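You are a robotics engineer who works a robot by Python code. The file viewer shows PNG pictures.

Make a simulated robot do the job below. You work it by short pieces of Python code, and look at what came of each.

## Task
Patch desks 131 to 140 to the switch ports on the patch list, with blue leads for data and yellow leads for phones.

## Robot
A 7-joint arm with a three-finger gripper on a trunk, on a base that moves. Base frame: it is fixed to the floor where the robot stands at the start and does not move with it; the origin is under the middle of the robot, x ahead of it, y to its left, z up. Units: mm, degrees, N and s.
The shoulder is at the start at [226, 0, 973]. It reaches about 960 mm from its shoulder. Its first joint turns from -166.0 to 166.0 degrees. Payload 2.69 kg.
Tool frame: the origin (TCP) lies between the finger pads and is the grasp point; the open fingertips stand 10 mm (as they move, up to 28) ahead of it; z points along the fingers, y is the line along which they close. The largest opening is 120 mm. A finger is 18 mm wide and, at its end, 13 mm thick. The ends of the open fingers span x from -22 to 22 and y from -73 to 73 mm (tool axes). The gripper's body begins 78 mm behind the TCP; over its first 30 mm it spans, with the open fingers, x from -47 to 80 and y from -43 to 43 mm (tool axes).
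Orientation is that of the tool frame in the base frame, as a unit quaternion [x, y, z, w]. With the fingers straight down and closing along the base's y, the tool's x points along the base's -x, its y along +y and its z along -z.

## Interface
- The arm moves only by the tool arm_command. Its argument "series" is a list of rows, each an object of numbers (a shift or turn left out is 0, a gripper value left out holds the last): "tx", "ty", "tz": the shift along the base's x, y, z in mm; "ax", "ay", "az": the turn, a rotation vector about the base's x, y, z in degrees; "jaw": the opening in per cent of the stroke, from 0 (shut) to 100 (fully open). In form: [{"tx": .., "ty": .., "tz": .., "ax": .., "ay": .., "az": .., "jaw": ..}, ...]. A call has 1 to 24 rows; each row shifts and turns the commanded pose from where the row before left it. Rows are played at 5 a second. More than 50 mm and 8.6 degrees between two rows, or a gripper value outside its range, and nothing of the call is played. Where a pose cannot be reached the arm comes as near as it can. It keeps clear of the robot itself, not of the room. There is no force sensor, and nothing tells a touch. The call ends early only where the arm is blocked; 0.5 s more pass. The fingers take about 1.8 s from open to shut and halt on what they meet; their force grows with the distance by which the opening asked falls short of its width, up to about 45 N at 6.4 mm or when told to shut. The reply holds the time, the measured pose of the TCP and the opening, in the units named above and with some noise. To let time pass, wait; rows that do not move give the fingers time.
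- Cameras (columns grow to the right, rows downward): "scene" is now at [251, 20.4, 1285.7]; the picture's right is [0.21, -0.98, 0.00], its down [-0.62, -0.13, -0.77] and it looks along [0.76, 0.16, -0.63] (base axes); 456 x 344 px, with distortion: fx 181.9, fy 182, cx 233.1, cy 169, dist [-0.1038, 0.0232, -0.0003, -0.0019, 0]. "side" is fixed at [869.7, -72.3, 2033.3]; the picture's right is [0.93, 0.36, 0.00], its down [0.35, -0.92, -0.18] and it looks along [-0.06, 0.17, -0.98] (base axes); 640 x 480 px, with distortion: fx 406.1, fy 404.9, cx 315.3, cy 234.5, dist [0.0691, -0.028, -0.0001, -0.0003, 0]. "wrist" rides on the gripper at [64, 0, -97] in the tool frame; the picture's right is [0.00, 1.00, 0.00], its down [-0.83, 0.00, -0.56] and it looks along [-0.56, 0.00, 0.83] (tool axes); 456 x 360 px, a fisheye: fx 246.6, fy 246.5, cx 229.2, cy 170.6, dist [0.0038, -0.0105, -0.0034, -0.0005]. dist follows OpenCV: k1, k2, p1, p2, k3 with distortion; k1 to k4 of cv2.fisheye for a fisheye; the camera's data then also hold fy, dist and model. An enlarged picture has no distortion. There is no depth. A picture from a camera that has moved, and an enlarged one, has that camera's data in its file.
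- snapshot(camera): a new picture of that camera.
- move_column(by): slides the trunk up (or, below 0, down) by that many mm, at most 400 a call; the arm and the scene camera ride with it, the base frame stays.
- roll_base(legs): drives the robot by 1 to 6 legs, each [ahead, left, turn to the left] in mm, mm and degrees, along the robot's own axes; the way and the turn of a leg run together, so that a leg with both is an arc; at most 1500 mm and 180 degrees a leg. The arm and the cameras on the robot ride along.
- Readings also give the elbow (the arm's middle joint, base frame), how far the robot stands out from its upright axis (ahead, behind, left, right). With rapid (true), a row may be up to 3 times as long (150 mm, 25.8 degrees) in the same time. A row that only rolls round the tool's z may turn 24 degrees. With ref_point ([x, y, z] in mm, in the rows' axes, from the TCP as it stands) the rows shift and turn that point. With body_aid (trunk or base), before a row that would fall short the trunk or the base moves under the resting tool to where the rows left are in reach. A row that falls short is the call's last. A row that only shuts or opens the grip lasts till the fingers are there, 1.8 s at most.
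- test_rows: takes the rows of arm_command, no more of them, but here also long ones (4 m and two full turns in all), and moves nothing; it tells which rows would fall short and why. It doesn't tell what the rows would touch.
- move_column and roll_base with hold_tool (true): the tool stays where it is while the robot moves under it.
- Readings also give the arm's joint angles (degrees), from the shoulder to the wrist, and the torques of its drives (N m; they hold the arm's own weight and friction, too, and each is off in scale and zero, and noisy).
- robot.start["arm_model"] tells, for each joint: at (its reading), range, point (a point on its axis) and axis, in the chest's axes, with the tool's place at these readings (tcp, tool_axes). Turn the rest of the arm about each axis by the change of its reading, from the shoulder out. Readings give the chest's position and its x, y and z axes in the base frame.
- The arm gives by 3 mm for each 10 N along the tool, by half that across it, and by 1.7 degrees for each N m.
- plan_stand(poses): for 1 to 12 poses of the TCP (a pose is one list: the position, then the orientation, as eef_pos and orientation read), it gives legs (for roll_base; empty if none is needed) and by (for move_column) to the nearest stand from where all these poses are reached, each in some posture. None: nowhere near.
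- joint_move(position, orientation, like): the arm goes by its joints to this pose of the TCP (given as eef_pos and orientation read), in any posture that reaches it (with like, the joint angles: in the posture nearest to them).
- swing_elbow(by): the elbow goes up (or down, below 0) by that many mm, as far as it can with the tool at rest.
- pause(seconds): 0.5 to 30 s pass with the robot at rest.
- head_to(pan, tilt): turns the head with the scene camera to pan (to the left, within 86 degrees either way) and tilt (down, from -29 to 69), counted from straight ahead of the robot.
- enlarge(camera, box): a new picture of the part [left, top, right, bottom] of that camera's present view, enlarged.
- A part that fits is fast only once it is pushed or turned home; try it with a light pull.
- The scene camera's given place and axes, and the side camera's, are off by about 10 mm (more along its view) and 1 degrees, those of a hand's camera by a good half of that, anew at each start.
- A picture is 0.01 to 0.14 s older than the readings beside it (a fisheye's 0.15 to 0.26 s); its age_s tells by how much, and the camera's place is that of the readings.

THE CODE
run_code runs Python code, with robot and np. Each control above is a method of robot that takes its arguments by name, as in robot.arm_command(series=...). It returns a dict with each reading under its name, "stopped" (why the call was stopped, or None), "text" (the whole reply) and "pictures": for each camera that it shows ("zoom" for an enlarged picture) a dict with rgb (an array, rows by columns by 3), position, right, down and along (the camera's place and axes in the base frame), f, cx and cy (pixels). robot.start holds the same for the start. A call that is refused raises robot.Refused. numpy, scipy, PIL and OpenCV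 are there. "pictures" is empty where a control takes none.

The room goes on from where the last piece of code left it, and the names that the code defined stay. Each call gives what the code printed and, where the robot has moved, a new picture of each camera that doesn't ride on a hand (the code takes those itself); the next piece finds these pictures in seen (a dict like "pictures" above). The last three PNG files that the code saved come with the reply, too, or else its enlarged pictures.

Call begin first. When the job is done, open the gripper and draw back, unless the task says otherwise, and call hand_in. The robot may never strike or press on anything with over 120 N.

Request:
begin()

```text
The code runs in /workdir/runs/start0.
time: 0.0
eef_pos: [365.7, 339.4, 1000.8]
orientation: [0.0, 1.0, 0.0, 0.0]
finger_gap: 119.8
joint angles: [-1.8, 114.5, -62.0, 114.3, -55.5, 102.6, -53.9]
joint torques: [0.66, 10.03, 8.26, -5.32, -0.02, -0.15, 0.03]
elbow: [546.4, 40.8, 1140.5]
trunk travel left (down, up): [-550.0, 63.0]
robot x, y, heading: [-0.8, -3.3, -0.3]
stands out: [623.0, 306.0, 420.0, 306.0]
chest position: [125.3, -0.9, 973.0]
chest axes: [[1.0, 0.0, 0.0], [0.0, 1.0, 0.0], [0.0, 0.0, 1.0]]
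head pan, tilt: [12.1, 39.3]
at 0 s; pictures: scene, side
```

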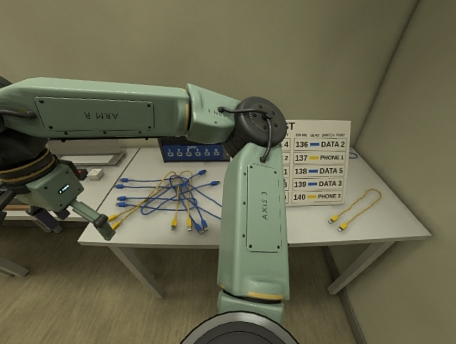

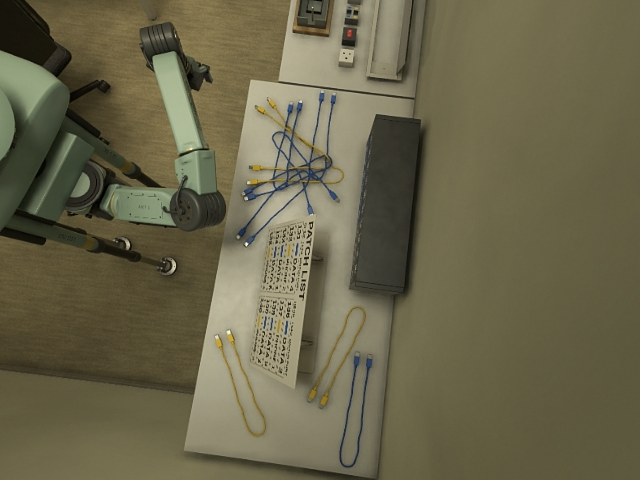

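```python
import pprint
for k,v in robot.start.items():
    if k!='pictures': print(k, v)
for k,v in robot.start['pictures'].items():
    print(k, {a:b for a,b in v.items() if a!='rgb'})
r=robot.enlarge(camera='side', box=[230,200,340,400])
r=robot.enlarge(camera='side', box=[220,70,420,270])
r=robot.enlarge(camera='scene', box=[260,110,370,220])
print(r['text'])
```

```text
stopped None
text time: 0.0
eef_pos: [365.7, 339.4, 1000.8]
orientation: [0.0, 1.0, 0.0, 0.0]
finger_gap: 119.8
joint angles: [-1.8, 114.5, -62.0, 114.3, -55.5, 102.6, -53.9]
joint torques: [0.66, 10.03, 8.26, -5.32, -0.02, -0.15, 0.03]
elbow: [546.4, 40.8, 1140.5]
trunk travel left (down, up): [-550.0, 63.0]
robot x, y, heading: [-0.8, -3.3, -0.3]
stands out: [623.0, 306.0, 420.0, 306.0]
chest position: [125.3, -0.9, 973.0]
chest axes: [[1.0, 0.0, 0.0], [0.0, 1.0, 0.0], [0.0, 0.0, 1.0]]
head pan, tilt: [12.1, 39.3]
time 0.0
eef_pos [365.7, 339.4, 1000.8]
orientation [0.0, 1.0, 0.0, 0.0]
finger_gap 119.8
joint angles [-1.8, 114.5, -62.0, 114.3, -55.5, 102.6, -53.9]
joint torques [0.66, 10.03, 8.26, -5.32, -0.02, -0.15, 0.03]
elbow [546.4, 40.8, 1140.5]
trunk travel left (down, up) [-550.0, 63.0]
robot x, y, heading [-0.8, -3.3, -0.3]
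stands out [623.0, 306.0, 420.0, 306.0]
chest position [125.3, -0.9, 973.0]
chest axes [[1.0, 0.0, 0.0], [0.0, 1.0, 0.0], [0.0, 0.0, 1.0]]
head pan, tilt [12.1, 39.3]
arm_model {'at': [-1.75, 114.46, -62.05, 114.26, -55.5, 102.6, -53.87], 'range': [[-164.0, 164.0], [-66.0, 124.0], [-147.0, 147.0], [2.0, 147.0], [-164.0, 164.0], [-115.0, 115.0], [-172.0, 172.0]], 'point': [[100.0, 0.0, 100.0], [100.0, 0.0, 0.0], [198.3, 3.0, 44.7], [419.7, 41.0, 164.1], [379.5, 145.4, 208.9], [238.7, 338.3, 262.4], [238.7, 338.3, 192.4]], 'axis': [[0.0, 0.0, -1.0], [0.0306, -0.9995, 0.0], [0.9098, 0.0278, 0.4141], [-0.3513, -0.4797, 0.804], [-0.5753, 0.7881, 0.2188], [-0.8077, -0.5896, -0.0001], [-0.0003, 0.0006, -1.0]], 'slides': [False, False, False, False, False, False, False], 'tcp': [238.6, 338.4, 27.0], 'tool_axes': [[-1.0, 0.0001, 0.0003], [0.0001, 1.0, 0.0006], [-0.0003, 0.0006, -1.0]]}
scene {'position': array([ 251. ,   20.4, 1285.7]), 'right': array([ 0.2097, -0.9778,  0.    ]), 'down': array([-0.6194, -0.1329, -0.7737]), 'along': array([ 0.7565,  0.1623, -0.6335]), 'f': 181.9, 'cx': 233.1, 'cy': 169.0, 'fy': 182.0, 'dist': array([-0.1038,  0.0232, -0.0003, -0.0019,  0.    ]), 'model': 'radial', 'age_s': 0.047}
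wrist {'position': array([ 302.1,  339.1, 1096.1]), 'right': array([-0.0053,  1.    ,  0.0011]), 'down': array([0.831 , 0.0038, 0.5563]), 'along': array([ 0.5563,  0.0038, -0.831 ]), 'f': 246.6, 'cx': 229.2, 'cy': 170.6, 'fy': 246.5, 'dist': array([ 0.0038, -0.0105, -0.0034, -0.0005]), 'model': 'fisheye', 'age_s': 0.227}
side {'position': array([ 869.7,  -72.3, 2033.3]), 'right': array([0.9329, 0.3602, 0.    ]), 'down': array([ 0.3543, -0.9177, -0.1795]), 'along': array([-0.0646,  0.1674, -0.9838]), 'f': 406.1, 'cx': 315.3, 'cy': 234.5, 'fy': 404.9, 'dist': array([ 0.0691, -0.028 , -0.0001, -0.0003,  0.    ]), 'model': 'radial', 'age_s': 0.026}
2.94 times; it has an f, cx and cy of its own
at 0 s; pictures: 002_zoom.png, 003_zoom.png, 004_zoom.png
```

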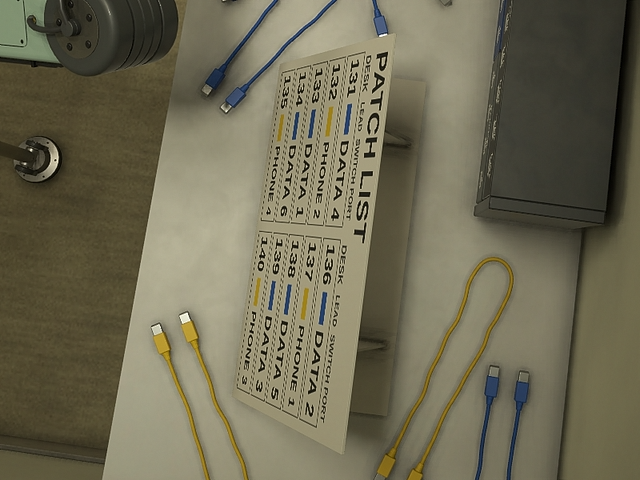

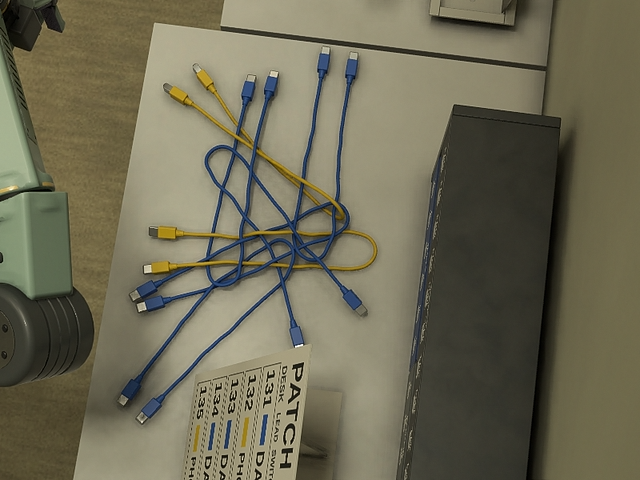

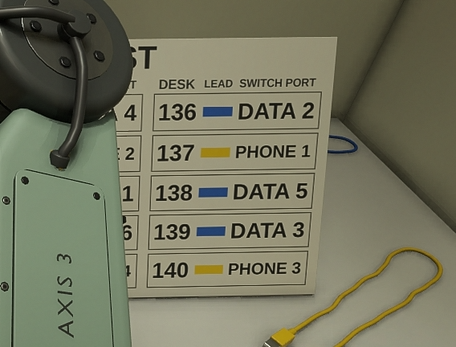

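```python
from PIL import Image
import cv2, os
def save(pic,name,scale=1):
    im=Image.fromarray(np.asarray(pic['rgb']).astype(np.uint8))
    if scale!=1: im=im.resize((int(im.width*scale),int(im.height*scale)),Image.LANCZOS)
    im.save(name)
r=robot.snapshot(camera='wrist'); save(r['pictures']['wrist'],'w.png',2)
r=robot.enlarge(camera='scene', box=[150,120,240,190]); save(r['pictures']['zoom'],'z1.png',2)
r=robot.enlarge(camera='scene', box=[90,150,240,250]); save(r['pictures']['zoom'],'z2.png',2)
print(os.getcwd(), os.listdir('.'))
```

```text
/workdir/runs/start0 ['now.json', '.link', '.new', '.mark', 'w.png', '.shown', 'z1.png', 'printed.txt', 'pics', 'z2.png']
at 0 s; pictures: w.png, z1.png, z2.png
```

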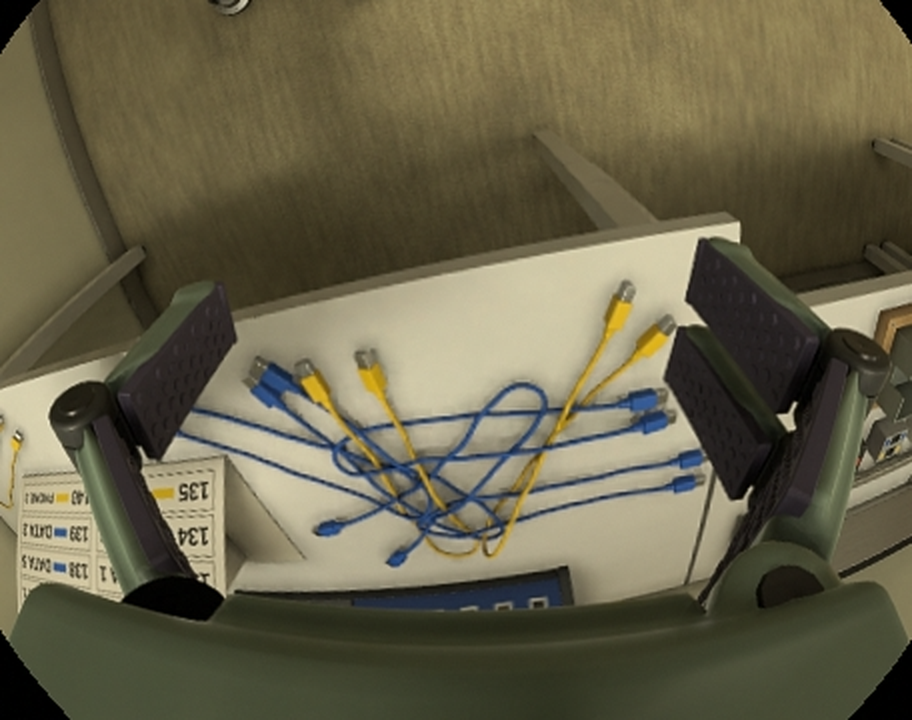

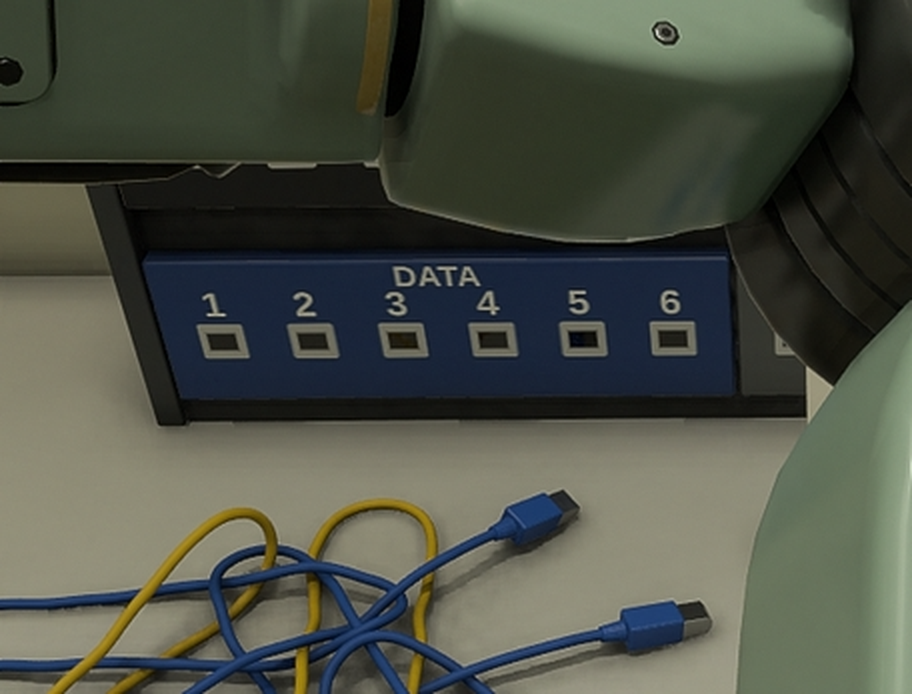

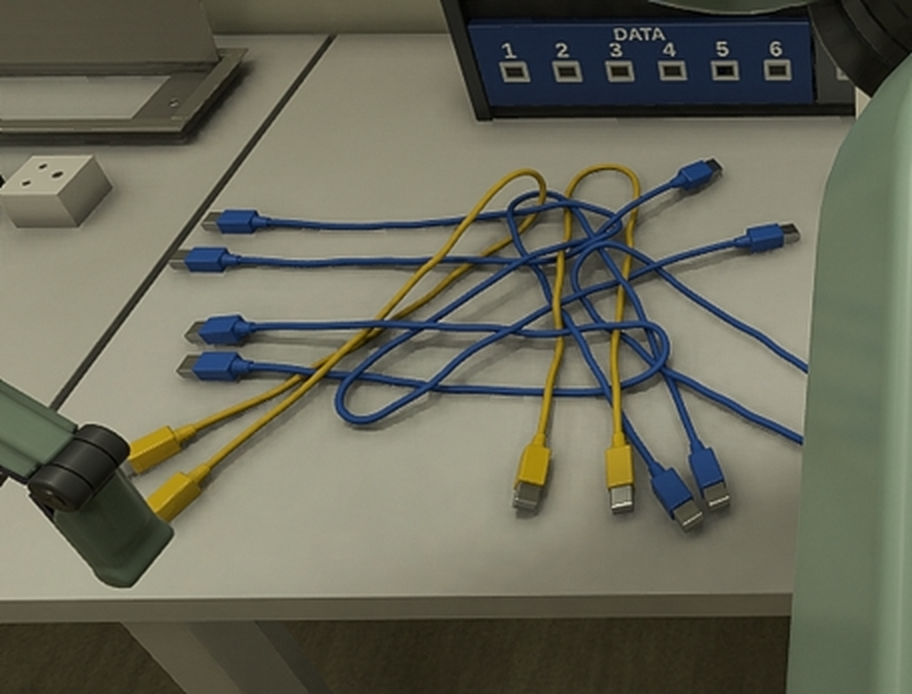

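```python
from scipy.spatial.transform import Rotation as Rot
np.set_printoptions(precision=2, suppress=True, linewidth=160)
def camR(p): return np.array([p['right'],p['down'],p['along']],float)  # rows
def rays(p,uv):
    uv=np.atleast_2d(np.array(uv,float))
    K=np.array([[p['f'],0,p['cx']],[0,p.get('fy',p['f']),p['cy']],[0,0,1.]])
    if p.get('model')=='fisheye':
        x=(uv[:,0]-p['cx'])/p['f']; y=(uv[:,1]-p['cy'])/p['fy']; td=np.hypot(x,y); k=p['dist']; t=td.copy()
        for i in range(20):
            t=td/(1+k[0]*t**2+k[1]*t**4+k[2]*t**6+k[3]*t**8)
        s=np.sin(t)/np.maximum(td,1e-9)
        d=np.c_[x*s,y*s,np.cos(t)]
    else:
        if p.get('dist') is not None and len(p.get('dist',[])):
            n=cv2.undistortPointsIter(uv.reshape(-1,1,2),K,np.array(p['dist'],float),None,None,(3,100,1e-9)).reshape(-1,2)
        else: n=np.c_[(uv[:,0]-p['cx'])/p['f'],(uv[:,1]-p['cy'])/p.get('fy',p['f'])]
        d=np.c_[n,np.ones(len(n))]
    d=d@camR(p); return d/np.linalg.norm(d,axis=1)[:,None]
def proj(p,X):
    X=np.atleast_2d(np.array(X,float)); c=(X-np.array(p['position']))@camR(p).T
    fy=p.get('fy',p['f'])
    if p.get('model')=='fisheye':
        r=np.hypot(c[:,0],c[:,1]); t=np.arctan2(r,c[:,2]); k=p['dist']
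        td=t*(1+k[0]*t**2+k[1]*t**4+k[2]*t**6+k[3]*t**8); s=td/np.maximum(r,1e-9)
        return np.c_[p['cx']+p['f']*c[:,0]*s,p['cy']+fy*c[:,1]*s]
    x=c[:,0]/c[:,2]; y=c[:,1]/c[:,2]
    if p.get('dist') is not None and len(p.get('dist',[])):
        k1,k2,p1,p2,k3=p['dist']; r2=x*x+y*y; f=1+k1*r2+k2*r2**2+k3*r2**3
        x,y=x*f+2*p1*x*y+p2*(r2+2*x*x), y*f+p1*(r2+2*y*y)+2*p2*x*y
    return np.c_[p['cx']+p['f']*x,p['cy']+fy*y]
def onz(p,uv,z):
    d=rays(p,uv); o=np.array(p['position']); return o+d*((z-o[2])/d[:,2])[:,None]
def tri(obs):
    A=np.zeros((3,3)); b=np.zeros(3); L=[]
    for p,uv in obs:
        d=rays(p,uv)[0]; o=np.array(p['position'],float); M=np.eye(3)-np.outer(d,d); A+=M; b+=M@o; L.append((M,o))
    X=np.linalg.solve(A,b); return X,[round(float(np.linalg.norm(M@(X-o))),2) for M,o in L]
S0=robot.start['pictures']
print({a:b for a,b in r['pictures']['zoom'].items() if a!='rgb'})
print('table corner',tri([(S0['scene'],(78,241)),(S0['side'],(251,80)),(S0['wrist'],(369,111))]))
print('table corner R',tri([(S0['scene'],(431,235)),(S0['side'],(185,450))]))
print('yellow plug',tri([(S0['scene'],(173.5,223.5)),(S0['side'],(256,168)),(S0['wrist'],(186,187))]))
print('box corner',tri([(S0['scene'],(166,162)),(S0['wrist'],(284,284))]))
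print('list top right',tri([(S0['scene'],(352,121)),(S0['side'],(295,389))]))
print('list bot right',tri([(S0['scene'],(343,205)),(S0['side'],(251,362))]))
```

```text
{'position': array([ 251. ,   20.4, 1285.7]), 'right': array([ 0.21, -0.98,  0.  ]), 'down': array([-0.62, -0.13, -0.77]), 'along': array([ 0.76,  0.16, -0.63]), 'f': 513.6, 'cx': 435.8, 'cy': 78.2, 'age_s': 0.047}
table corner (array([403.35, 546.6 , 785.55]), [3.2, 4.18, 1.0])
table corner R (array([ 665.08, -571.87,  769.33]), [2.8, 2.8])
yellow plug (array([533.82, 273.12, 794.  ]), [1.63, 1.09, 1.34])
box corner (array([850.33, 476.53, 779.08]), [7.53, 7.53])
list top right (array([ 890.95, -261.39, 1036.43]), [2.12, 2.12])
list bot right (array([ 746.08, -289.77,  770.17]), [4.13, 4.13])
at 0 s; pictures: none, as the robot has not moved
```

```python
r=robot.swing_elbow(by=-150); print(r['text'])
r=robot.head_to(pan=15,tilt=30); print(r['text'])
r=robot.enlarge(camera='scene', box=[150,110,310,230]); save(r['pictures']['zoom'],'z1.png',2); Z1=r['pictures']['zoom']
```

```text
time: 1.0
eef_pos: [365.5, 339.5, 1000.8]
orientation: [0.0, 1.0, 0.001, 0.0]
finger_gap: 119.8
joint angles: [-9.7, 102.0, -55.2, 114.3, -62.4, 114.9, -46.0]
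joint torques: [1.2, 12.09, 8.17, -4.06, 0.03, -0.11, -0.03]
elbow: [564.1, 86.9, 1068.4]
out of reach, approached as far as the arm can: row 1
trunk travel left (down, up): [-550.0, 63.0]
robot x, y, heading: [-0.8, -3.3, -0.3]
stands out: [633.0, 306.0, 420.0, 306.0]
chest position: [125.2, -1.0, 973.3]
chest axes: [[1.0, 0.0, 0.0002], [0.0, 1.0, 0.0001], [-0.0002, -0.0001, 1.0]]
head pan, tilt: [12.1, 39.3]
time: 2.1
eef_pos: [365.7, 339.5, 1000.9]
orientation: [0.0, 1.0, 0.0, 0.0]
finger_gap: 119.8
joint angles: [-9.6, 102.2, -55.2, 114.3, -62.3, 114.9, -46.0]
joint torques: [0.66, 11.73, 8.33, -4.09, 0.05, -0.16, 0.02]
elbow: [564.6, 89.0, 1068.5]
trunk travel left (down, up): [-550.0, 63.0]
robot x, y, heading: [-0.8, -3.3, -0.3]
stands out: [633.0, 306.0, 420.0, 306.0]
chest position: [125.3, -0.9, 973.2]
chest axes: [[1.0, 0.0, 0.0], [0.0, 1.0, 0.0], [0.0, 0.0, 1.0]]
head pan, tilt: [14.9, 30.1]
at 2 s; pictures: scene, side, z1.png
```

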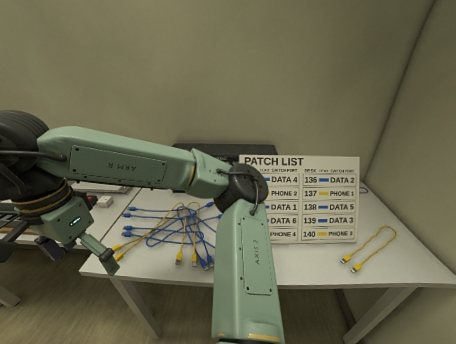

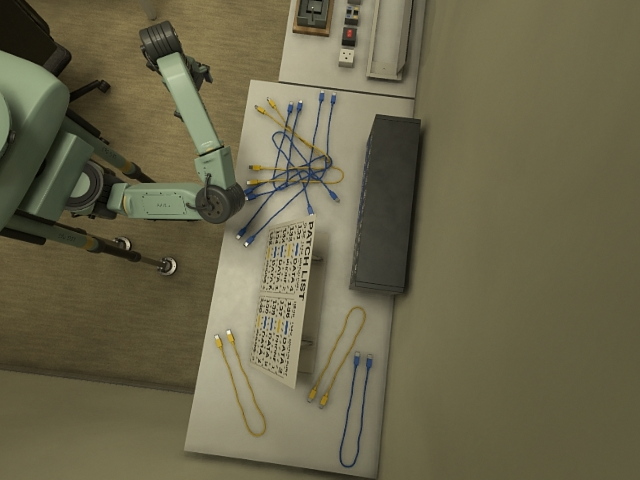

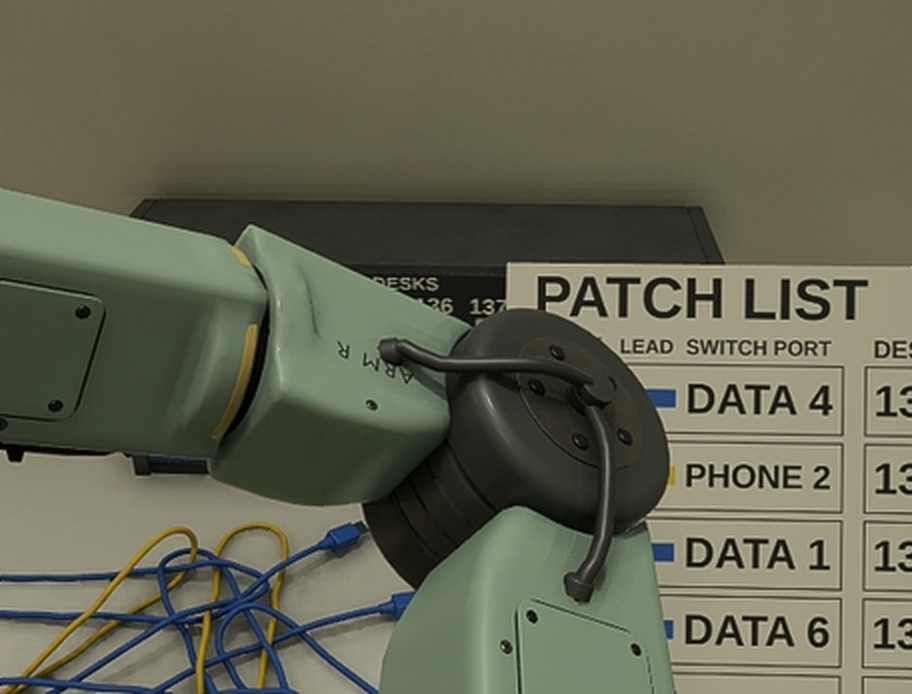

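```python
AM=robot.start['arm_model']
Q0=np.array(AM['at']); AP=np.array(AM['point']); AA=np.array(AM['axis']); AA=AA/np.linalg.norm(AA,axis=1)[:,None]
QR=np.array(AM['range']); TCP0=np.array(AM['tcp']); TR0=np.array(AM['tool_axes']).T
def rodr(a,t):
    K=np.array([[0,-a[2],a[1]],[a[2],0,-a[0]],[-a[1],a[0],0]]); return np.eye(3)+np.sin(t)*K+(1-np.cos(t))*K@K
def fkc(q):
    R=np.eye(3); t=np.zeros(3); P=[];A=[]
    for i in range(7):
        P.append(R@AP[i]+t); A.append(R@AA[i])
        Ri=rodr(AA[i],np.radians(q[i]-Q0[i])); ti=AP[i]-Ri@AP[i]
        t=R@ti+t; R=R@Ri
    return R@TCP0+t, R@TR0, np.array(P), np.array(A)
def fk(q,cp,cR):
    p,R,P,A=fkc(q); return cp+cR@p, cR@R, cp+P@cR.T, A@cR.T
ST=r if 'eef_pos' in r else None
r=robot.pause(seconds=0.5); ST=r
def chest(st): return np.array(st['chest position']), np.array(st['chest axes']).T
p,R,P,A=fk(ST['joint angles'],*chest(ST)); print(p,ST['eef_pos']); print(R); print(P)
p,R,P,A=fkc(np.zeros(7)); print(p); print(R); print(P); print(A)
print(list(r.keys()))
```

```text
[ 363.79  337.4  1000.17] [365.7, 339.5, 1000.8]
[[-1.  0.  0.]
 [ 0.  1.  0.]
 [-0.  0. -1.]]
[[ 225.3    -0.9  1073.2 ]
 [ 225.3    -0.9   973.2 ]
 [ 329.42   16.71  996.  ]
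 [ 563.16   85.68 1068.96]
 [ 517.92  177.55 1132.48]
 [ 363.76  337.26 1235.57]
 [ 363.81  337.27 1165.57]]
[ 100.08   -0.1  -955.31]
[[-1.  0.  0.]
 [ 0.  1. -0.]
 [-0. -0. -1.]]
[[ 100.      0.    100.  ]
 [ 100.      0.      0.  ]
 [  99.97   -0.01 -108.03]
 [ 135.32   -0.02 -359.96]
 [  99.99   -0.09 -475.17]
 [ 100.06   -0.08 -719.91]
 [ 100.11   -0.09 -789.91]]
[[ 0.  0. -1.]
 [ 0. -1.  0.]
 [ 0. -0. -1.]
 [ 0. -1.  0.]
 [ 0. -0. -1.]
 [-0. -1.  0.]
 [ 0. -0. -1.]]
['stopped', 'text', 'time', 'eef_pos', 'orientation', 'finger_gap', 'joint angles', 'joint torques', 'elbow', 'trunk travel left (down, up)', 'robot x, y, heading', 'stands out', 'chest position', 'chest axes', 'head pan, tilt', 'pictures']
at 3 s; pictures: scene, side
```

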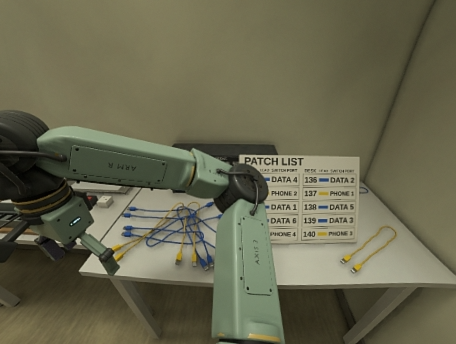

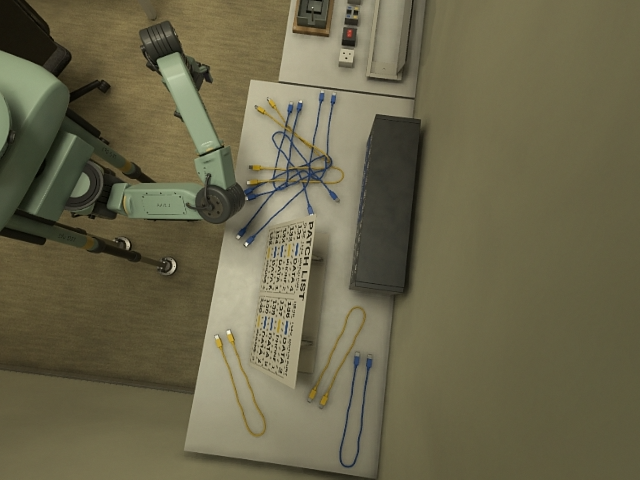

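```python
TH=np.radians(13.2)
def Rz(d): return rodr(np.array([0,0,1.]),np.radians(d))
def Ry(d): return rodr(np.array([0,1.,0]),np.radians(d))
def Rx(d): return rodr(np.array([1.,0,0]),np.radians(d))
RT=Rz(13.2)
def B(p): return np.array(p,float)@RT.T   # table->base
def T(p): return np.array(p,float)@RT     # base->table
RDOWN=np.diag([-1.,1,-1])
def ori(yaw=0,pitch=0,spin=0,roll=0):
    # base-frame orientation; yaw in table frame; pitch: fingers lean to yaw direction
    return RT@Rz(yaw)@Rx(roll)@Ry(-pitch)@RDOWN@Rz(spin)
def pose(st=None):
    st=st or ST
    return np.array(st['eef_pos'],float), Rot.from_quat(st['orientation']).as_matrix()
CMD=list(pose())
def upd(r):
    global ST
    if 'eef_pos' in r: ST=r
    return r
def mkrows(p0,R0,p1,R1,step=30,astep=6,jaw=None):
    dp=p1-p0; rv=Rot.from_matrix(R1@R0.T).as_rotvec(degrees=True)
    n=max(1,int(np.ceil(max(np.linalg.norm(dp)/step,np.linalg.norm(rv)/astep)-1e-9)))
    row=dict(tx=dp[0]/n,ty=dp[1]/n,tz=dp[2]/n,ax=rv[0]/n,ay=rv[1]/n,az=rv[2]/n)
    row={k:float(v) for k,v in row.items()}
    if jaw is not None: row['jaw']=float(jaw)
    return [dict(row) for i in range(n)]
def status():
    p,R=pose(); e=Rot.from_matrix(R@CMD[1].T).as_rotvec(degrees=True)
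    print('t %.0f T'%ST['time'],T(p),'err',T(p-CMD[0]),T(e),'gap',ST['finger_gap'],'q',np.round(ST['joint angles']).astype(int),'elb',T(ST['elbow']).round())
def play(rows,p1,R1,quiet=False):
    ok=True
    for i in range(0,len(rows),24):
        r=upd(robot.arm_command(series=rows[i:i+24]))
        if r['stopped'] or 'out of reach' in r['text']:
            print('!!',r['stopped'],[l for l in r['text'].split('\n') if 'reach' in l or 'block' in l]); ok=False; break
    if ok: CMD[0]=p1.copy(); CMD[1]=R1.copy()
    else: CMD[0],CMD[1]=pose()
    if not quiet or not ok: status()
    return ok
def go(pT=None,R=None,step=30,astep=6,jaw=None,quiet=False):
    p1=CMD[0] if pT is None else B(pT); R1=CMD[1] if R is None else R
    return play(mkrows(CMD[0],CMD[1],p1,R1,step,astep,jaw),p1,R1,quiet)
def test(pT,R):
    rows=mkrows(CMD[0],CMD[1],B(pT),R,200,40)
    return robot.test_rows(series=rows)['text']
def snap(name=None,cam='wrist',scale=2):
    r=robot.snapshot(camera=cam); p=r['pictures'][cam]; upd(r)
    p['tcp'],p['tR']=pose()
    if name: save(p,name,scale)
    return p
def zoom(cam,box,name=None,scale=2):
    r=robot.enlarge(camera=cam,box=[int(b) for b in box]); p=r['pictures']['zoom']; upd(r)
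    p['tcp'],p['tR']=pose()
    if name: save(p,name,scale)
    return p
r=upd(robot.move_column(by=55)); print(r['text']); CMD=list(pose())
print(test([640,180,960],ori(0,40)))
```

```text
time: 3.9
eef_pos: [366.0, 339.3, 1054.1]
orientation: [0.0, 1.0, 0.0, 0.0]
finger_gap: 119.8
joint angles: [-9.7, 101.7, -55.2, 114.4, -62.6, 115.1, -45.9]
joint torques: [0.64, 12.08, 8.67, -4.09, 0.08, -0.1, -0.05]
elbow: [565.1, 87.6, 1122.7]
trunk travel left (down, up): [-605.0, 8.0]
robot x, y, heading: [-0.8, -3.3, -0.3]
stands out: [634.0, 306.0, 420.0, 306.0]
chest position: [126.7, 0.4, 1028.2]
chest axes: [[1.0, 0.0, -0.0001], [0.0, 1.0, 0.0], [0.0001, 0.0, 1.0]]
head pan, tilt: [14.9, 30.1]
every row is in reach
at 4 s; pictures: scene, side
```

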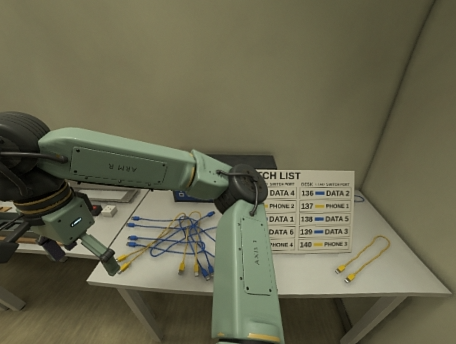

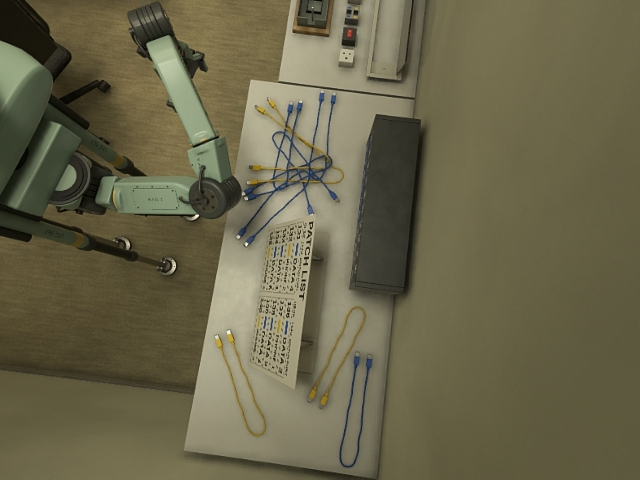

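```python
go([700,180,1000],ori(0,20))
go([780,130,950],ori(0,35))
W1=snap('w.png')
```

```text
t 6 T [ 698.94  179.44 1001.1 ] err [-1.06 -0.56  1.1 ] [0.01 0.16 0.1 ] gap 119.8 q [  12  106  -73  104  -90   99 -100] elb [ 548. -161. 1134.]
t 8 T [777.43 130.01 950.8 ] err [-2.57  0.01  0.8 ] [0.07 0.31 0.06] gap 119.8 q [  20  101  -81  109 -110   87 -103] elb [ 533. -212. 1103.]
at 8 s; pictures: scene, side, w.png
```

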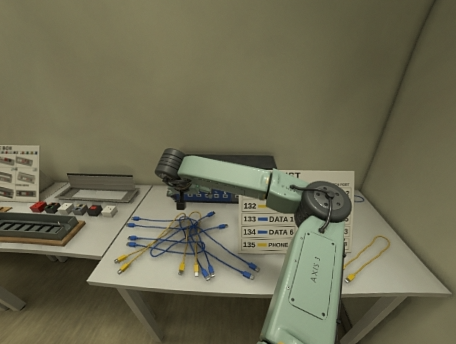

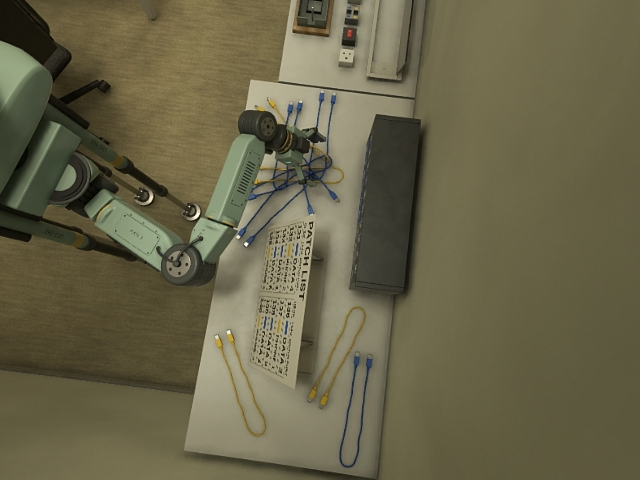

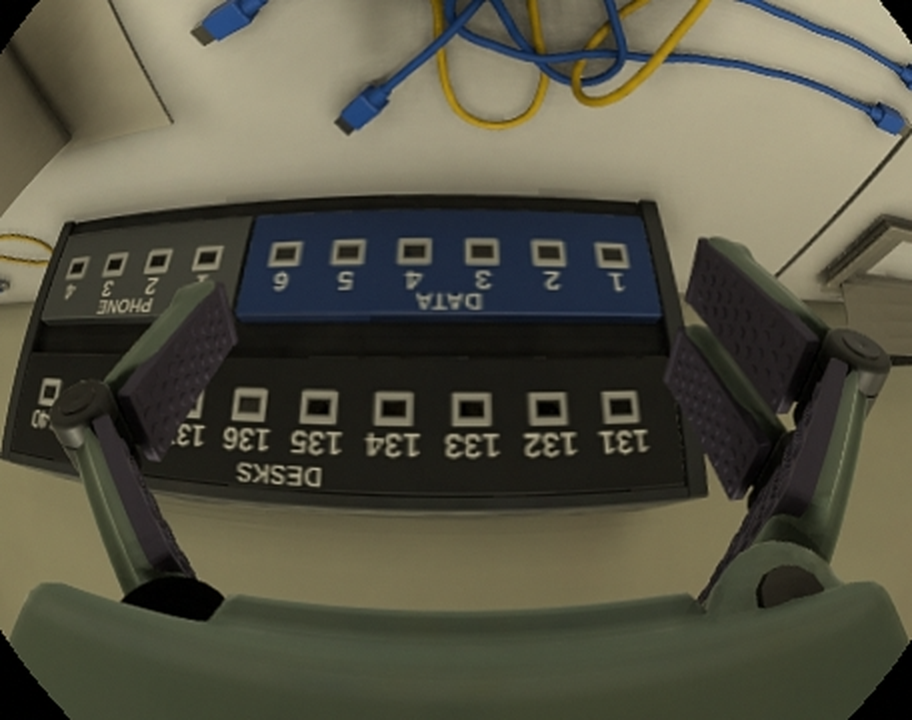

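```python
Za=zoom('wrist',[180,180,270,240],'z1.png',2)
Zb=zoom('wrist',[150,20,220,80],'z2.png',2)
Zc=zoom('wrist',[180,100,270,160],'z3.png',2)
print({a:b for a,b in Za.items() if a!='rgb'}, Za['rgb'].shape)
```

```text
{'position': array([624.2, 280.7, 993.6]), 'right': array([-0.24,  0.97, -0.  ]), 'down': array([0.36, 0.09, 0.93]), 'along': array([ 0.9 ,  0.22, -0.37]), 'f': 1203.2, 'cx': 249.5, 'cy': 28.5, 'age_s': 0.208, 'tcp': array([727.2, 304.1, 950.8]), 'tR': array([[-0.8 , -0.23,  0.55],
       [-0.19,  0.97,  0.13],
       [-0.57,  0.  , -0.82]])} (456, 456, 3)
at 8 s; pictures: z1.png, z2.png, z3.png
```

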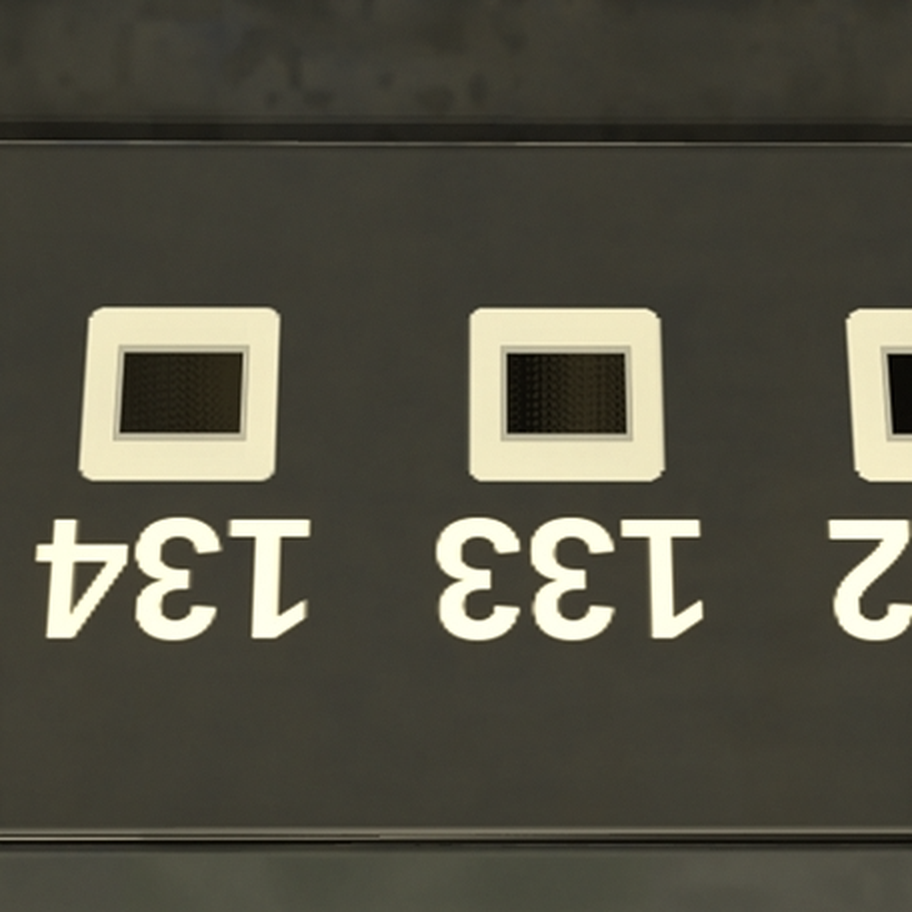

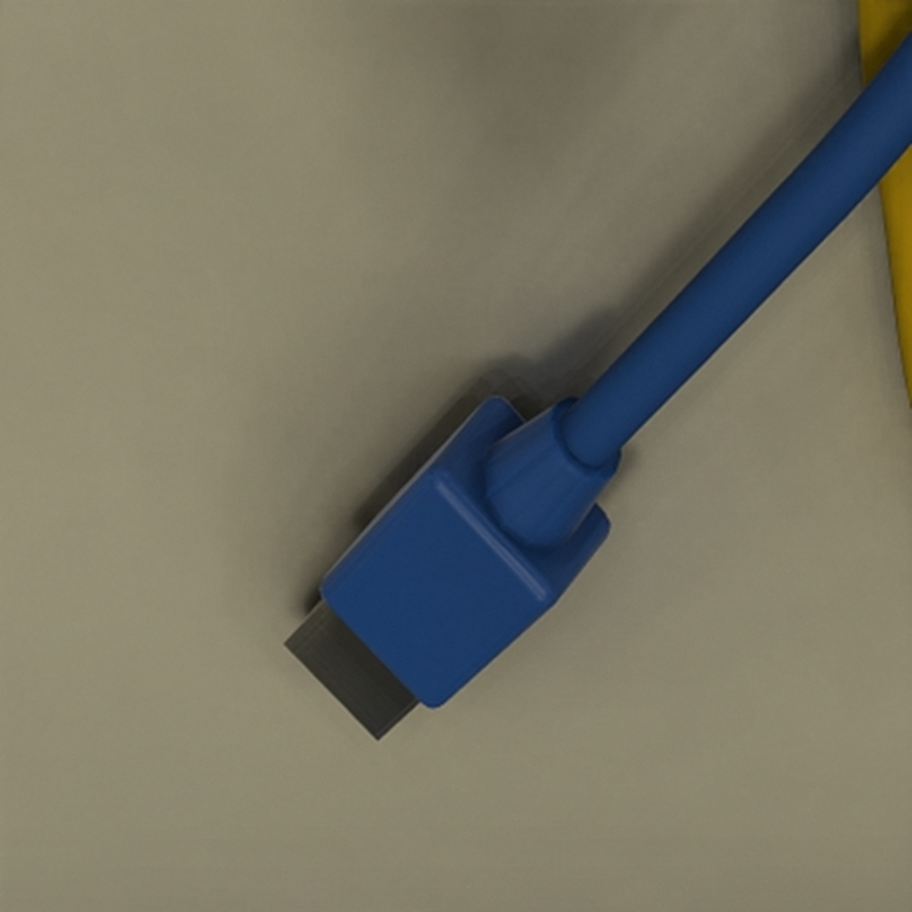

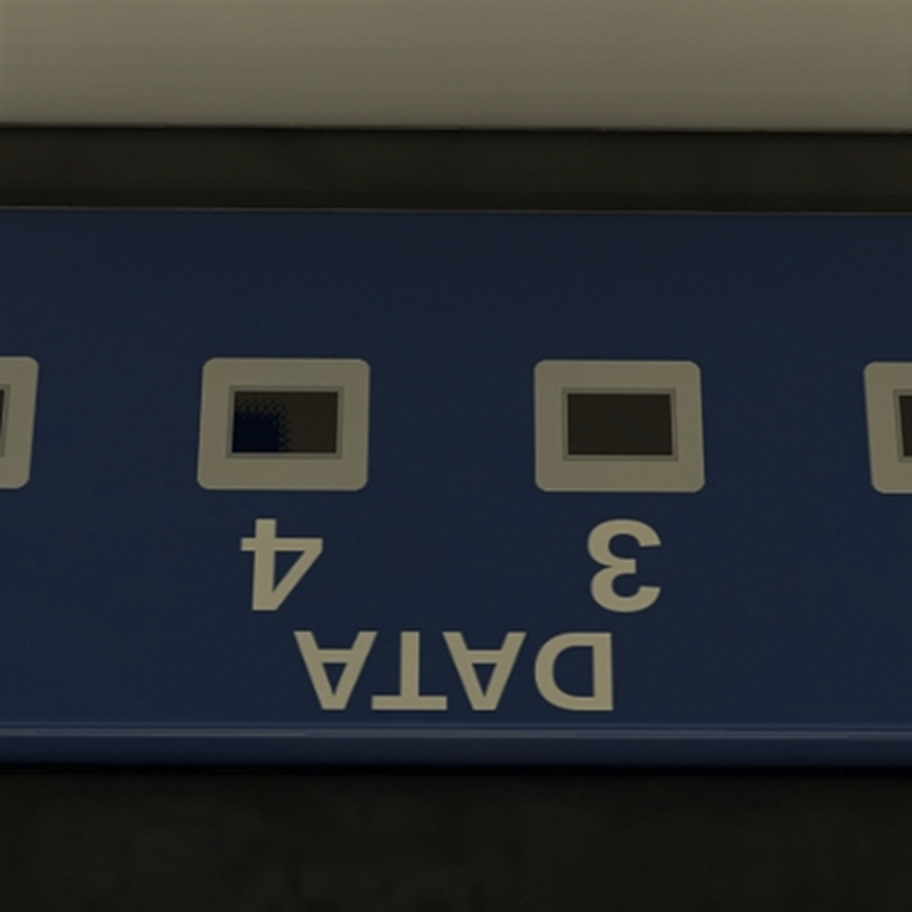

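```python
go([800,200,930],ori(0,30),jaw=100)
W2=snap('w2.png')
go([790,70,900],ori(-10,25))
W3=snap('w3.png')
for W in (W1,W2,W3):
    print(camR(W)@W['tR'], (np.array(W['position'])-W['tcp'])@W['tR'])
```

```text
t 9 T [798.4  198.84 931.2 ] err [-1.6  -1.16  1.2 ] [-0.18  0.16 -0.06] gap 119.8 q [   7  101  -84   95 -108   88 -104] elb [ 564. -140. 1096.]
t 10 T [787.85  69.33 899.3 ] err [-2.15 -0.67 -0.7 ] [ 0.07 -0.2  -0.01] gap 119.8 q [  23   98  -83  104 -106   89 -102] elb [ 527. -236. 1081.]
[[ 0.01  1.   -0.  ]
 [-0.83  0.   -0.56]
 [-0.56  0.01  0.83]] [ 62.49   0.9  -95.3 ]
[[ 0.01  1.   -0.  ]
 [-0.83  0.   -0.56]
 [-0.56  0.    0.83]] [ 62.1    0.49 -96.16]
[[ 0.    1.   -0.  ]
 [-0.83  0.   -0.56]
 [-0.56  0.    0.83]] [ 60.7   -0.53 -96.72]
at 10 s; pictures: scene, side, w2.png, w3.png
```

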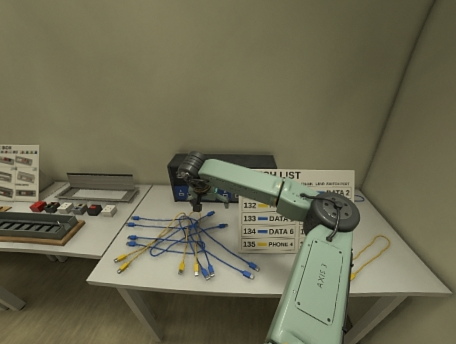

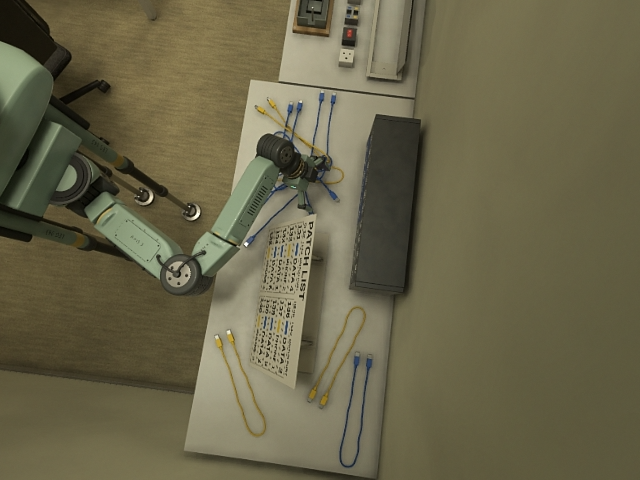

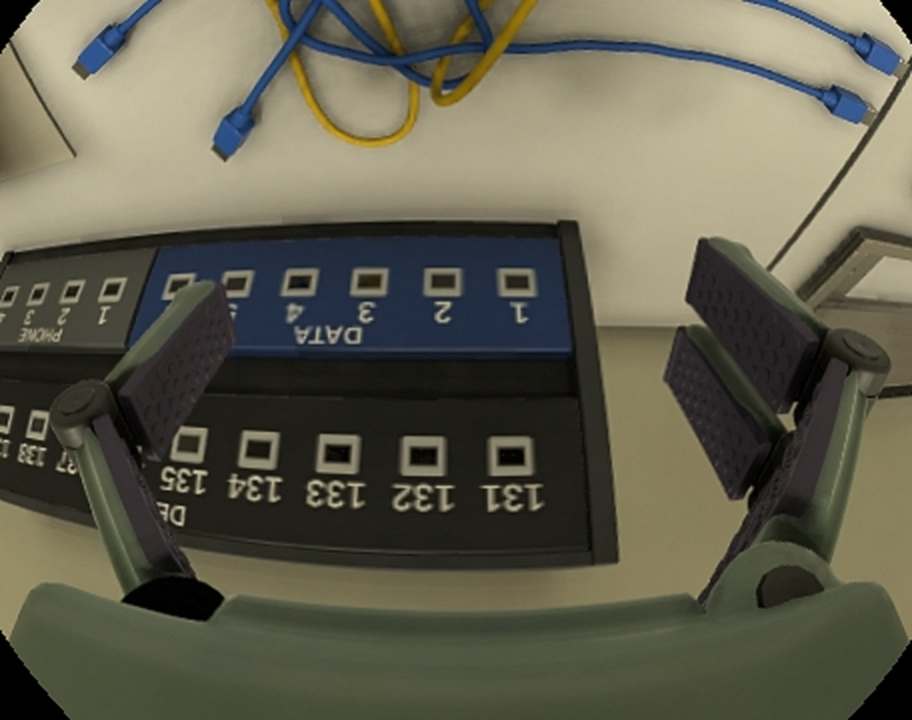

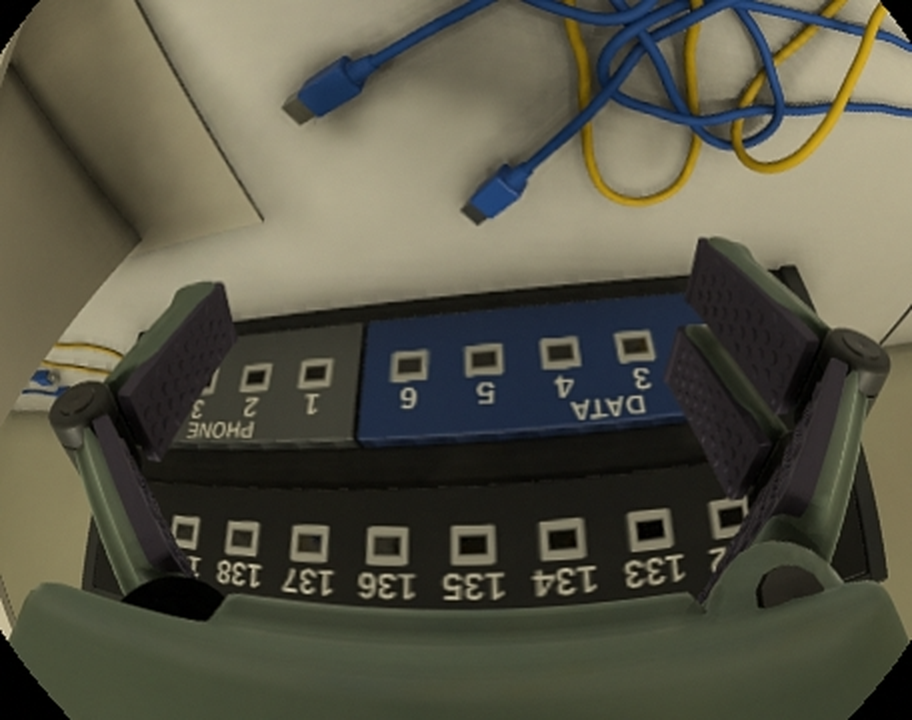

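```python
def settle(s=0.5):
    upd(robot.pause(seconds=s))
for i in range(4):
    settle(); status(); W=snap(); print((np.array(W['position'])-W['tcp'])@W['tR'], W['position'], ST['orientation'])
print(list(robot.snapshot(camera='wrist').keys()))
h=lambda x,y:(x/2-0.25,y/2-0.25)
def tt(obs):
    X,e=tri(obs); return T(X),e
print('D3',tt([(W1,h(482,251)),(W2,h(370,282)),(W3,h(635,346))]))
print('D4',tt([(W1,h(414,251)),(W2,h(300,282)),(W3,h(560,353))]))
print('P1',tt([(W1,h(208,258)),(W2,h(112,290)),(W3,h(315,374))]))
print('133',tt([(W1,h(471,409)),(W2,h(338,454)),(W3,h(650,528))]))
print('135',tt([(W1,h(319,407)),(W2,h(189,444)),(W3,h(473,544))]))
print('board base corner',tt([(W1,h(173,123)),(W2,h(75,156)),(W3,h(263,219))]))
print('plug tip',tt([(W1,h(341,128)),(W2,h(217,156)),(W3,h(469,217))]))
sd=seen['side']; sc=seen['scene']
print('board TL',tt([(sd,(316.5,213.5)),(sc,(238,169))]))
print('board TR',tt([(sd,(295.5,389)),(sc,(354,171))]))
print('board BL',tt([(sd,(268,229)),(sc,(238.5,253))]))
```

```text
t 10 T [788.26  68.92 900.4 ] err [-1.74 -1.08  0.4 ] [ 0.02 -0.33  0.11] gap 119.8 q [  23   98  -83  104 -106   89 -102] elb [ 530. -233. 1080.]
[ 61.45   1.07 -96.23] [655.1 242.5 961.1] [-0.028, 0.975, 0.007, 0.219]
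t 11 T [788.26  68.92 900.5 ] err [-1.74 -1.08  0.5 ] [ 0.02 -0.33  0.11] gap 119.8 q [  23   98  -83  104 -106   89 -102] elb [ 530. -233. 1080.]
[ 61.36   1.06 -96.18] [655.2 242.5 961.2] [-0.028, 0.975, 0.007, 0.219]
t 12 T [788.26  68.92 900.5 ] err [-1.74 -1.08  0.5 ] [ 0.02 -0.33  0.11] gap 119.8 q [  23   98  -83  104 -106   89 -102] elb [ 530. -233. 1080.]
[ 61.45   1.07 -96.23] [655.1 242.5 961.2] [-0.028, 0.975, 0.007, 0.219]
t 12 T [788.26  68.92 900.5 ] err [-1.74 -1.08  0.5 ] [ 0.02 -0.33  0.11] gap 119.8 q [  23   98  -83  104 -106   89 -102] elb [ 530. -233. 1080.]
[ 61.45   1.07 -96.23] [655.1 242.5 961.2] [-0.028, 0.975, 0.007, 0.219]
['stopped', 'text', 'taken', 'pictures']
D3 (array([943.09, 146.99, 822.57]), [1.36, 1.0, 0.59])
D4 (array([942.63, 102.72, 822.64]), [1.73, 1.44, 0.85])
P1 (array([940.52, -45.48, 824.31]), [2.94, 1.26, 2.2])
133 (array([940.66, 138.92, 927.59]), [0.99, 0.53, 0.49])
135 (array([939.09,  51.43, 928.23]), [1.71, 0.82, 1.18])
board base corner (array([854.76, -49.26, 773.15]), [3.35, 1.18, 2.46])
plug tip (array([870.04,  62.05, 780.74]), [2.47, 1.0, 1.54])
board TL (array([ 801.05,  -34.14, 1038.88]), [1.48, 1.48])
board TR (array([ 810.03, -456.49, 1033.08]), [0.13, 0.13])
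board BL (array([650.18, -42.82, 782.42]), [3.22, 3.22])
at 12 s; pictures: scene, side
```

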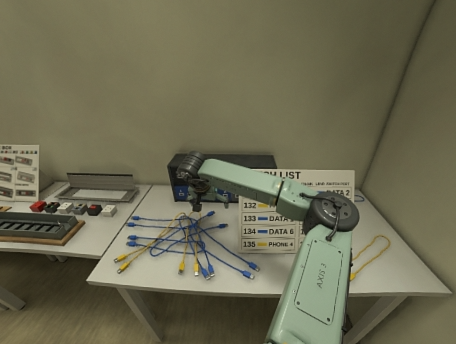

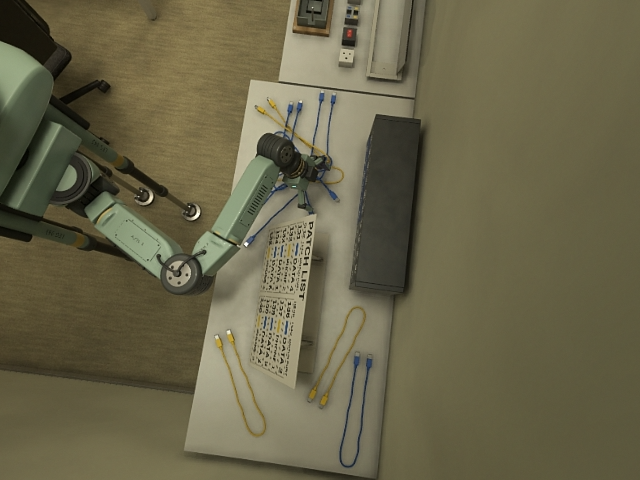

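```python
import time
SOCK={}
for i in range(10): SOCK[str(131+i)]=np.array([941,227-44*i,928.])
for i in range(6): SOCK['D%d'%(i+1)]=np.array([942,235-44*i,822.6])
for i in range(4): SOCK['P%d'%(i+1)]=np.array([941,-45.5-44*i,823.])
def rect(p,c,ex,ey,w,h,res):
    # sample picture on plane (table frame): c centre, ex right, ey down
    xs=(np.arange(int(w/res))+0.5)*res-w/2; ys=(np.arange(int(h/res))+0.5)*res-h/2
    X,Y=np.meshgrid(xs,ys); P=np.array(c,float)+X[...,None]*np.array(ex,float)+Y[...,None]*np.array(ey,float)
    uv=proj(p,B(P.reshape(-1,3))).reshape(len(ys),len(xs),2).astype(np.float32)
    return cv2.remap(np.asarray(p['rgb']).astype(np.uint8),uv[...,0],uv[...,1],cv2.INTER_CUBIC,borderValue=(0,0,0))
def zoomat(cam,W,XT,half=38,name=None):
    uv=proj(W,B(XT))[0]; Hh,Ww=W['rgb'].shape[:2]
    x=int(np.clip(uv[0],half,Ww-half)); y=int(np.clip(uv[1],half,Hh-half))
    return zoom(cam,[x-half,y-half,x+half,y+half],name)
def findsock(p,c,dbg=False):
    res=0.1; im=rect(p,c,[0,-1,0],[0,0,-1],44,40,res); g=cv2.GaussianBlur(im[...,:2].astype(np.float32).mean(2),(0,0),1)
    hi=np.percentile(g,93); lo=np.percentile(g,40); m=(g>(hi+lo)/2).astype(np.uint8)
    cs,_=cv2.findContours(m,cv2.RETR_EXTERNAL,cv2.CHAIN_APPROX_NONE)
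    best=None
    for k in cs:
        a=cv2.contourArea(k)*res*res; (cx,cy),(w,hh),an=cv2.minAreaRect(k)
        x,y,bw,bh=cv2.boundingRect(k)
        if 330<a<560 and a/(w*hh*res*res)>0.95 and 19<bw*res<26 and 17<bh*res<23 and x>0 and y>0 and x+bw<m.shape[1] and y+bh<m.shape[0]:
            M=cv2.moments(k); cx=M['m10']/M['m00']; cy=M['m01']/M['m00']
            best=(np.array(c)+np.array([0,-((cx+.5)*res-22),-((cy+.5)*res-20)]),bw*res,bh*res,a)
    return (best,im) if dbg else best
OBS=[]; VIEWS=[]
def calview(names=None):
    settle(); W=snap(); vi=len(VIEWS); VIEWS.append(W); out=[]
    for k,c in SOCK.items():
        if names and k not in names: continue
        uv=proj(W,B(c))[0]
        if not(25<uv[0]<431 and 20<uv[1]<290): continue
        Z=zoomat('wrist',W,c); b=findsock(Z,c)
        if b is not None:
            d=B(b[0])-np.array(Z['position']); d/=np.linalg.norm(d)
            OBS.append((vi,k,camR(W)@d)); out.append('%s(%.1f,%.1f|%.1fx%.1f)'%(k,b[0][1],b[0][2],b[1],b[2]))
    print(vi,' '.join(out)); return W
t0=time.time(); calview(); print(time.time()-t0)
go([780,130,960],ori(0,35)); calview()
```

```text
0 133(143.7,928.9|22.4x20.5) 134(99.3,929.1|22.3x20.5) 135(55.0,929.4|22.4x20.5) 136(10.5,929.7|22.5x20.6) 137(-34.2,930.0|22.4x20.6) 138(-78.7,930.3|22.5x20.6) 139(-123.3,930.3|22.6x20.7) D3(151.2,823.6|22.3x20.4) D4(107.0,823.8|22.4x20.3) D5(62.8,824.0|22.4x20.4) D6(18.3,824.1|22.4x20.4) P1(-42.6,824.9|22.3x20.3) P2(-87.0,825.1|22.4x20.4)
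30.195139408111572
t 14 T [778.52 129.85 960.  ] err [-1.48 -0.15  0.  ] [ 0.21 -0.07  0.24] gap 119.8 q [  20  102  -80  109 -110   88 -104] elb [ 533. -214. 1109.]
1 131(227.6,927.4|22.1x20.1) 132(183.8,927.5|22.1x20.1) 133(140.2,927.5|22.1x20.2) 134(96.2,927.5|22.1x20.2) 135(52.2,927.6|22.1x20.2) 136(7.9,927.5|22.2x20.3) 140(-169.8,927.7|22.7x20.4) D1(235.4,823.5|22.1x20.0) D2(191.9,823.4|22.1x20.0) D3(148.1,823.2|22.0x20.0) D4(104.2,823.1|22.1x20.1) D5(60.2,823.0|22.1x20.2) D6(16.1,822.9|22.3x20.1) P1(-44.3,823.4|22.3x20.2) P2(-88.6,823.2|22.4x20.1) P3(-132.8,823.2|22.5x20.2) P4(-177.3,823.1|22.6x20.3)
at 14 s; pictures: scene, side, 081_zoom.png, 082_zoom.png, 083_zoom.png
```

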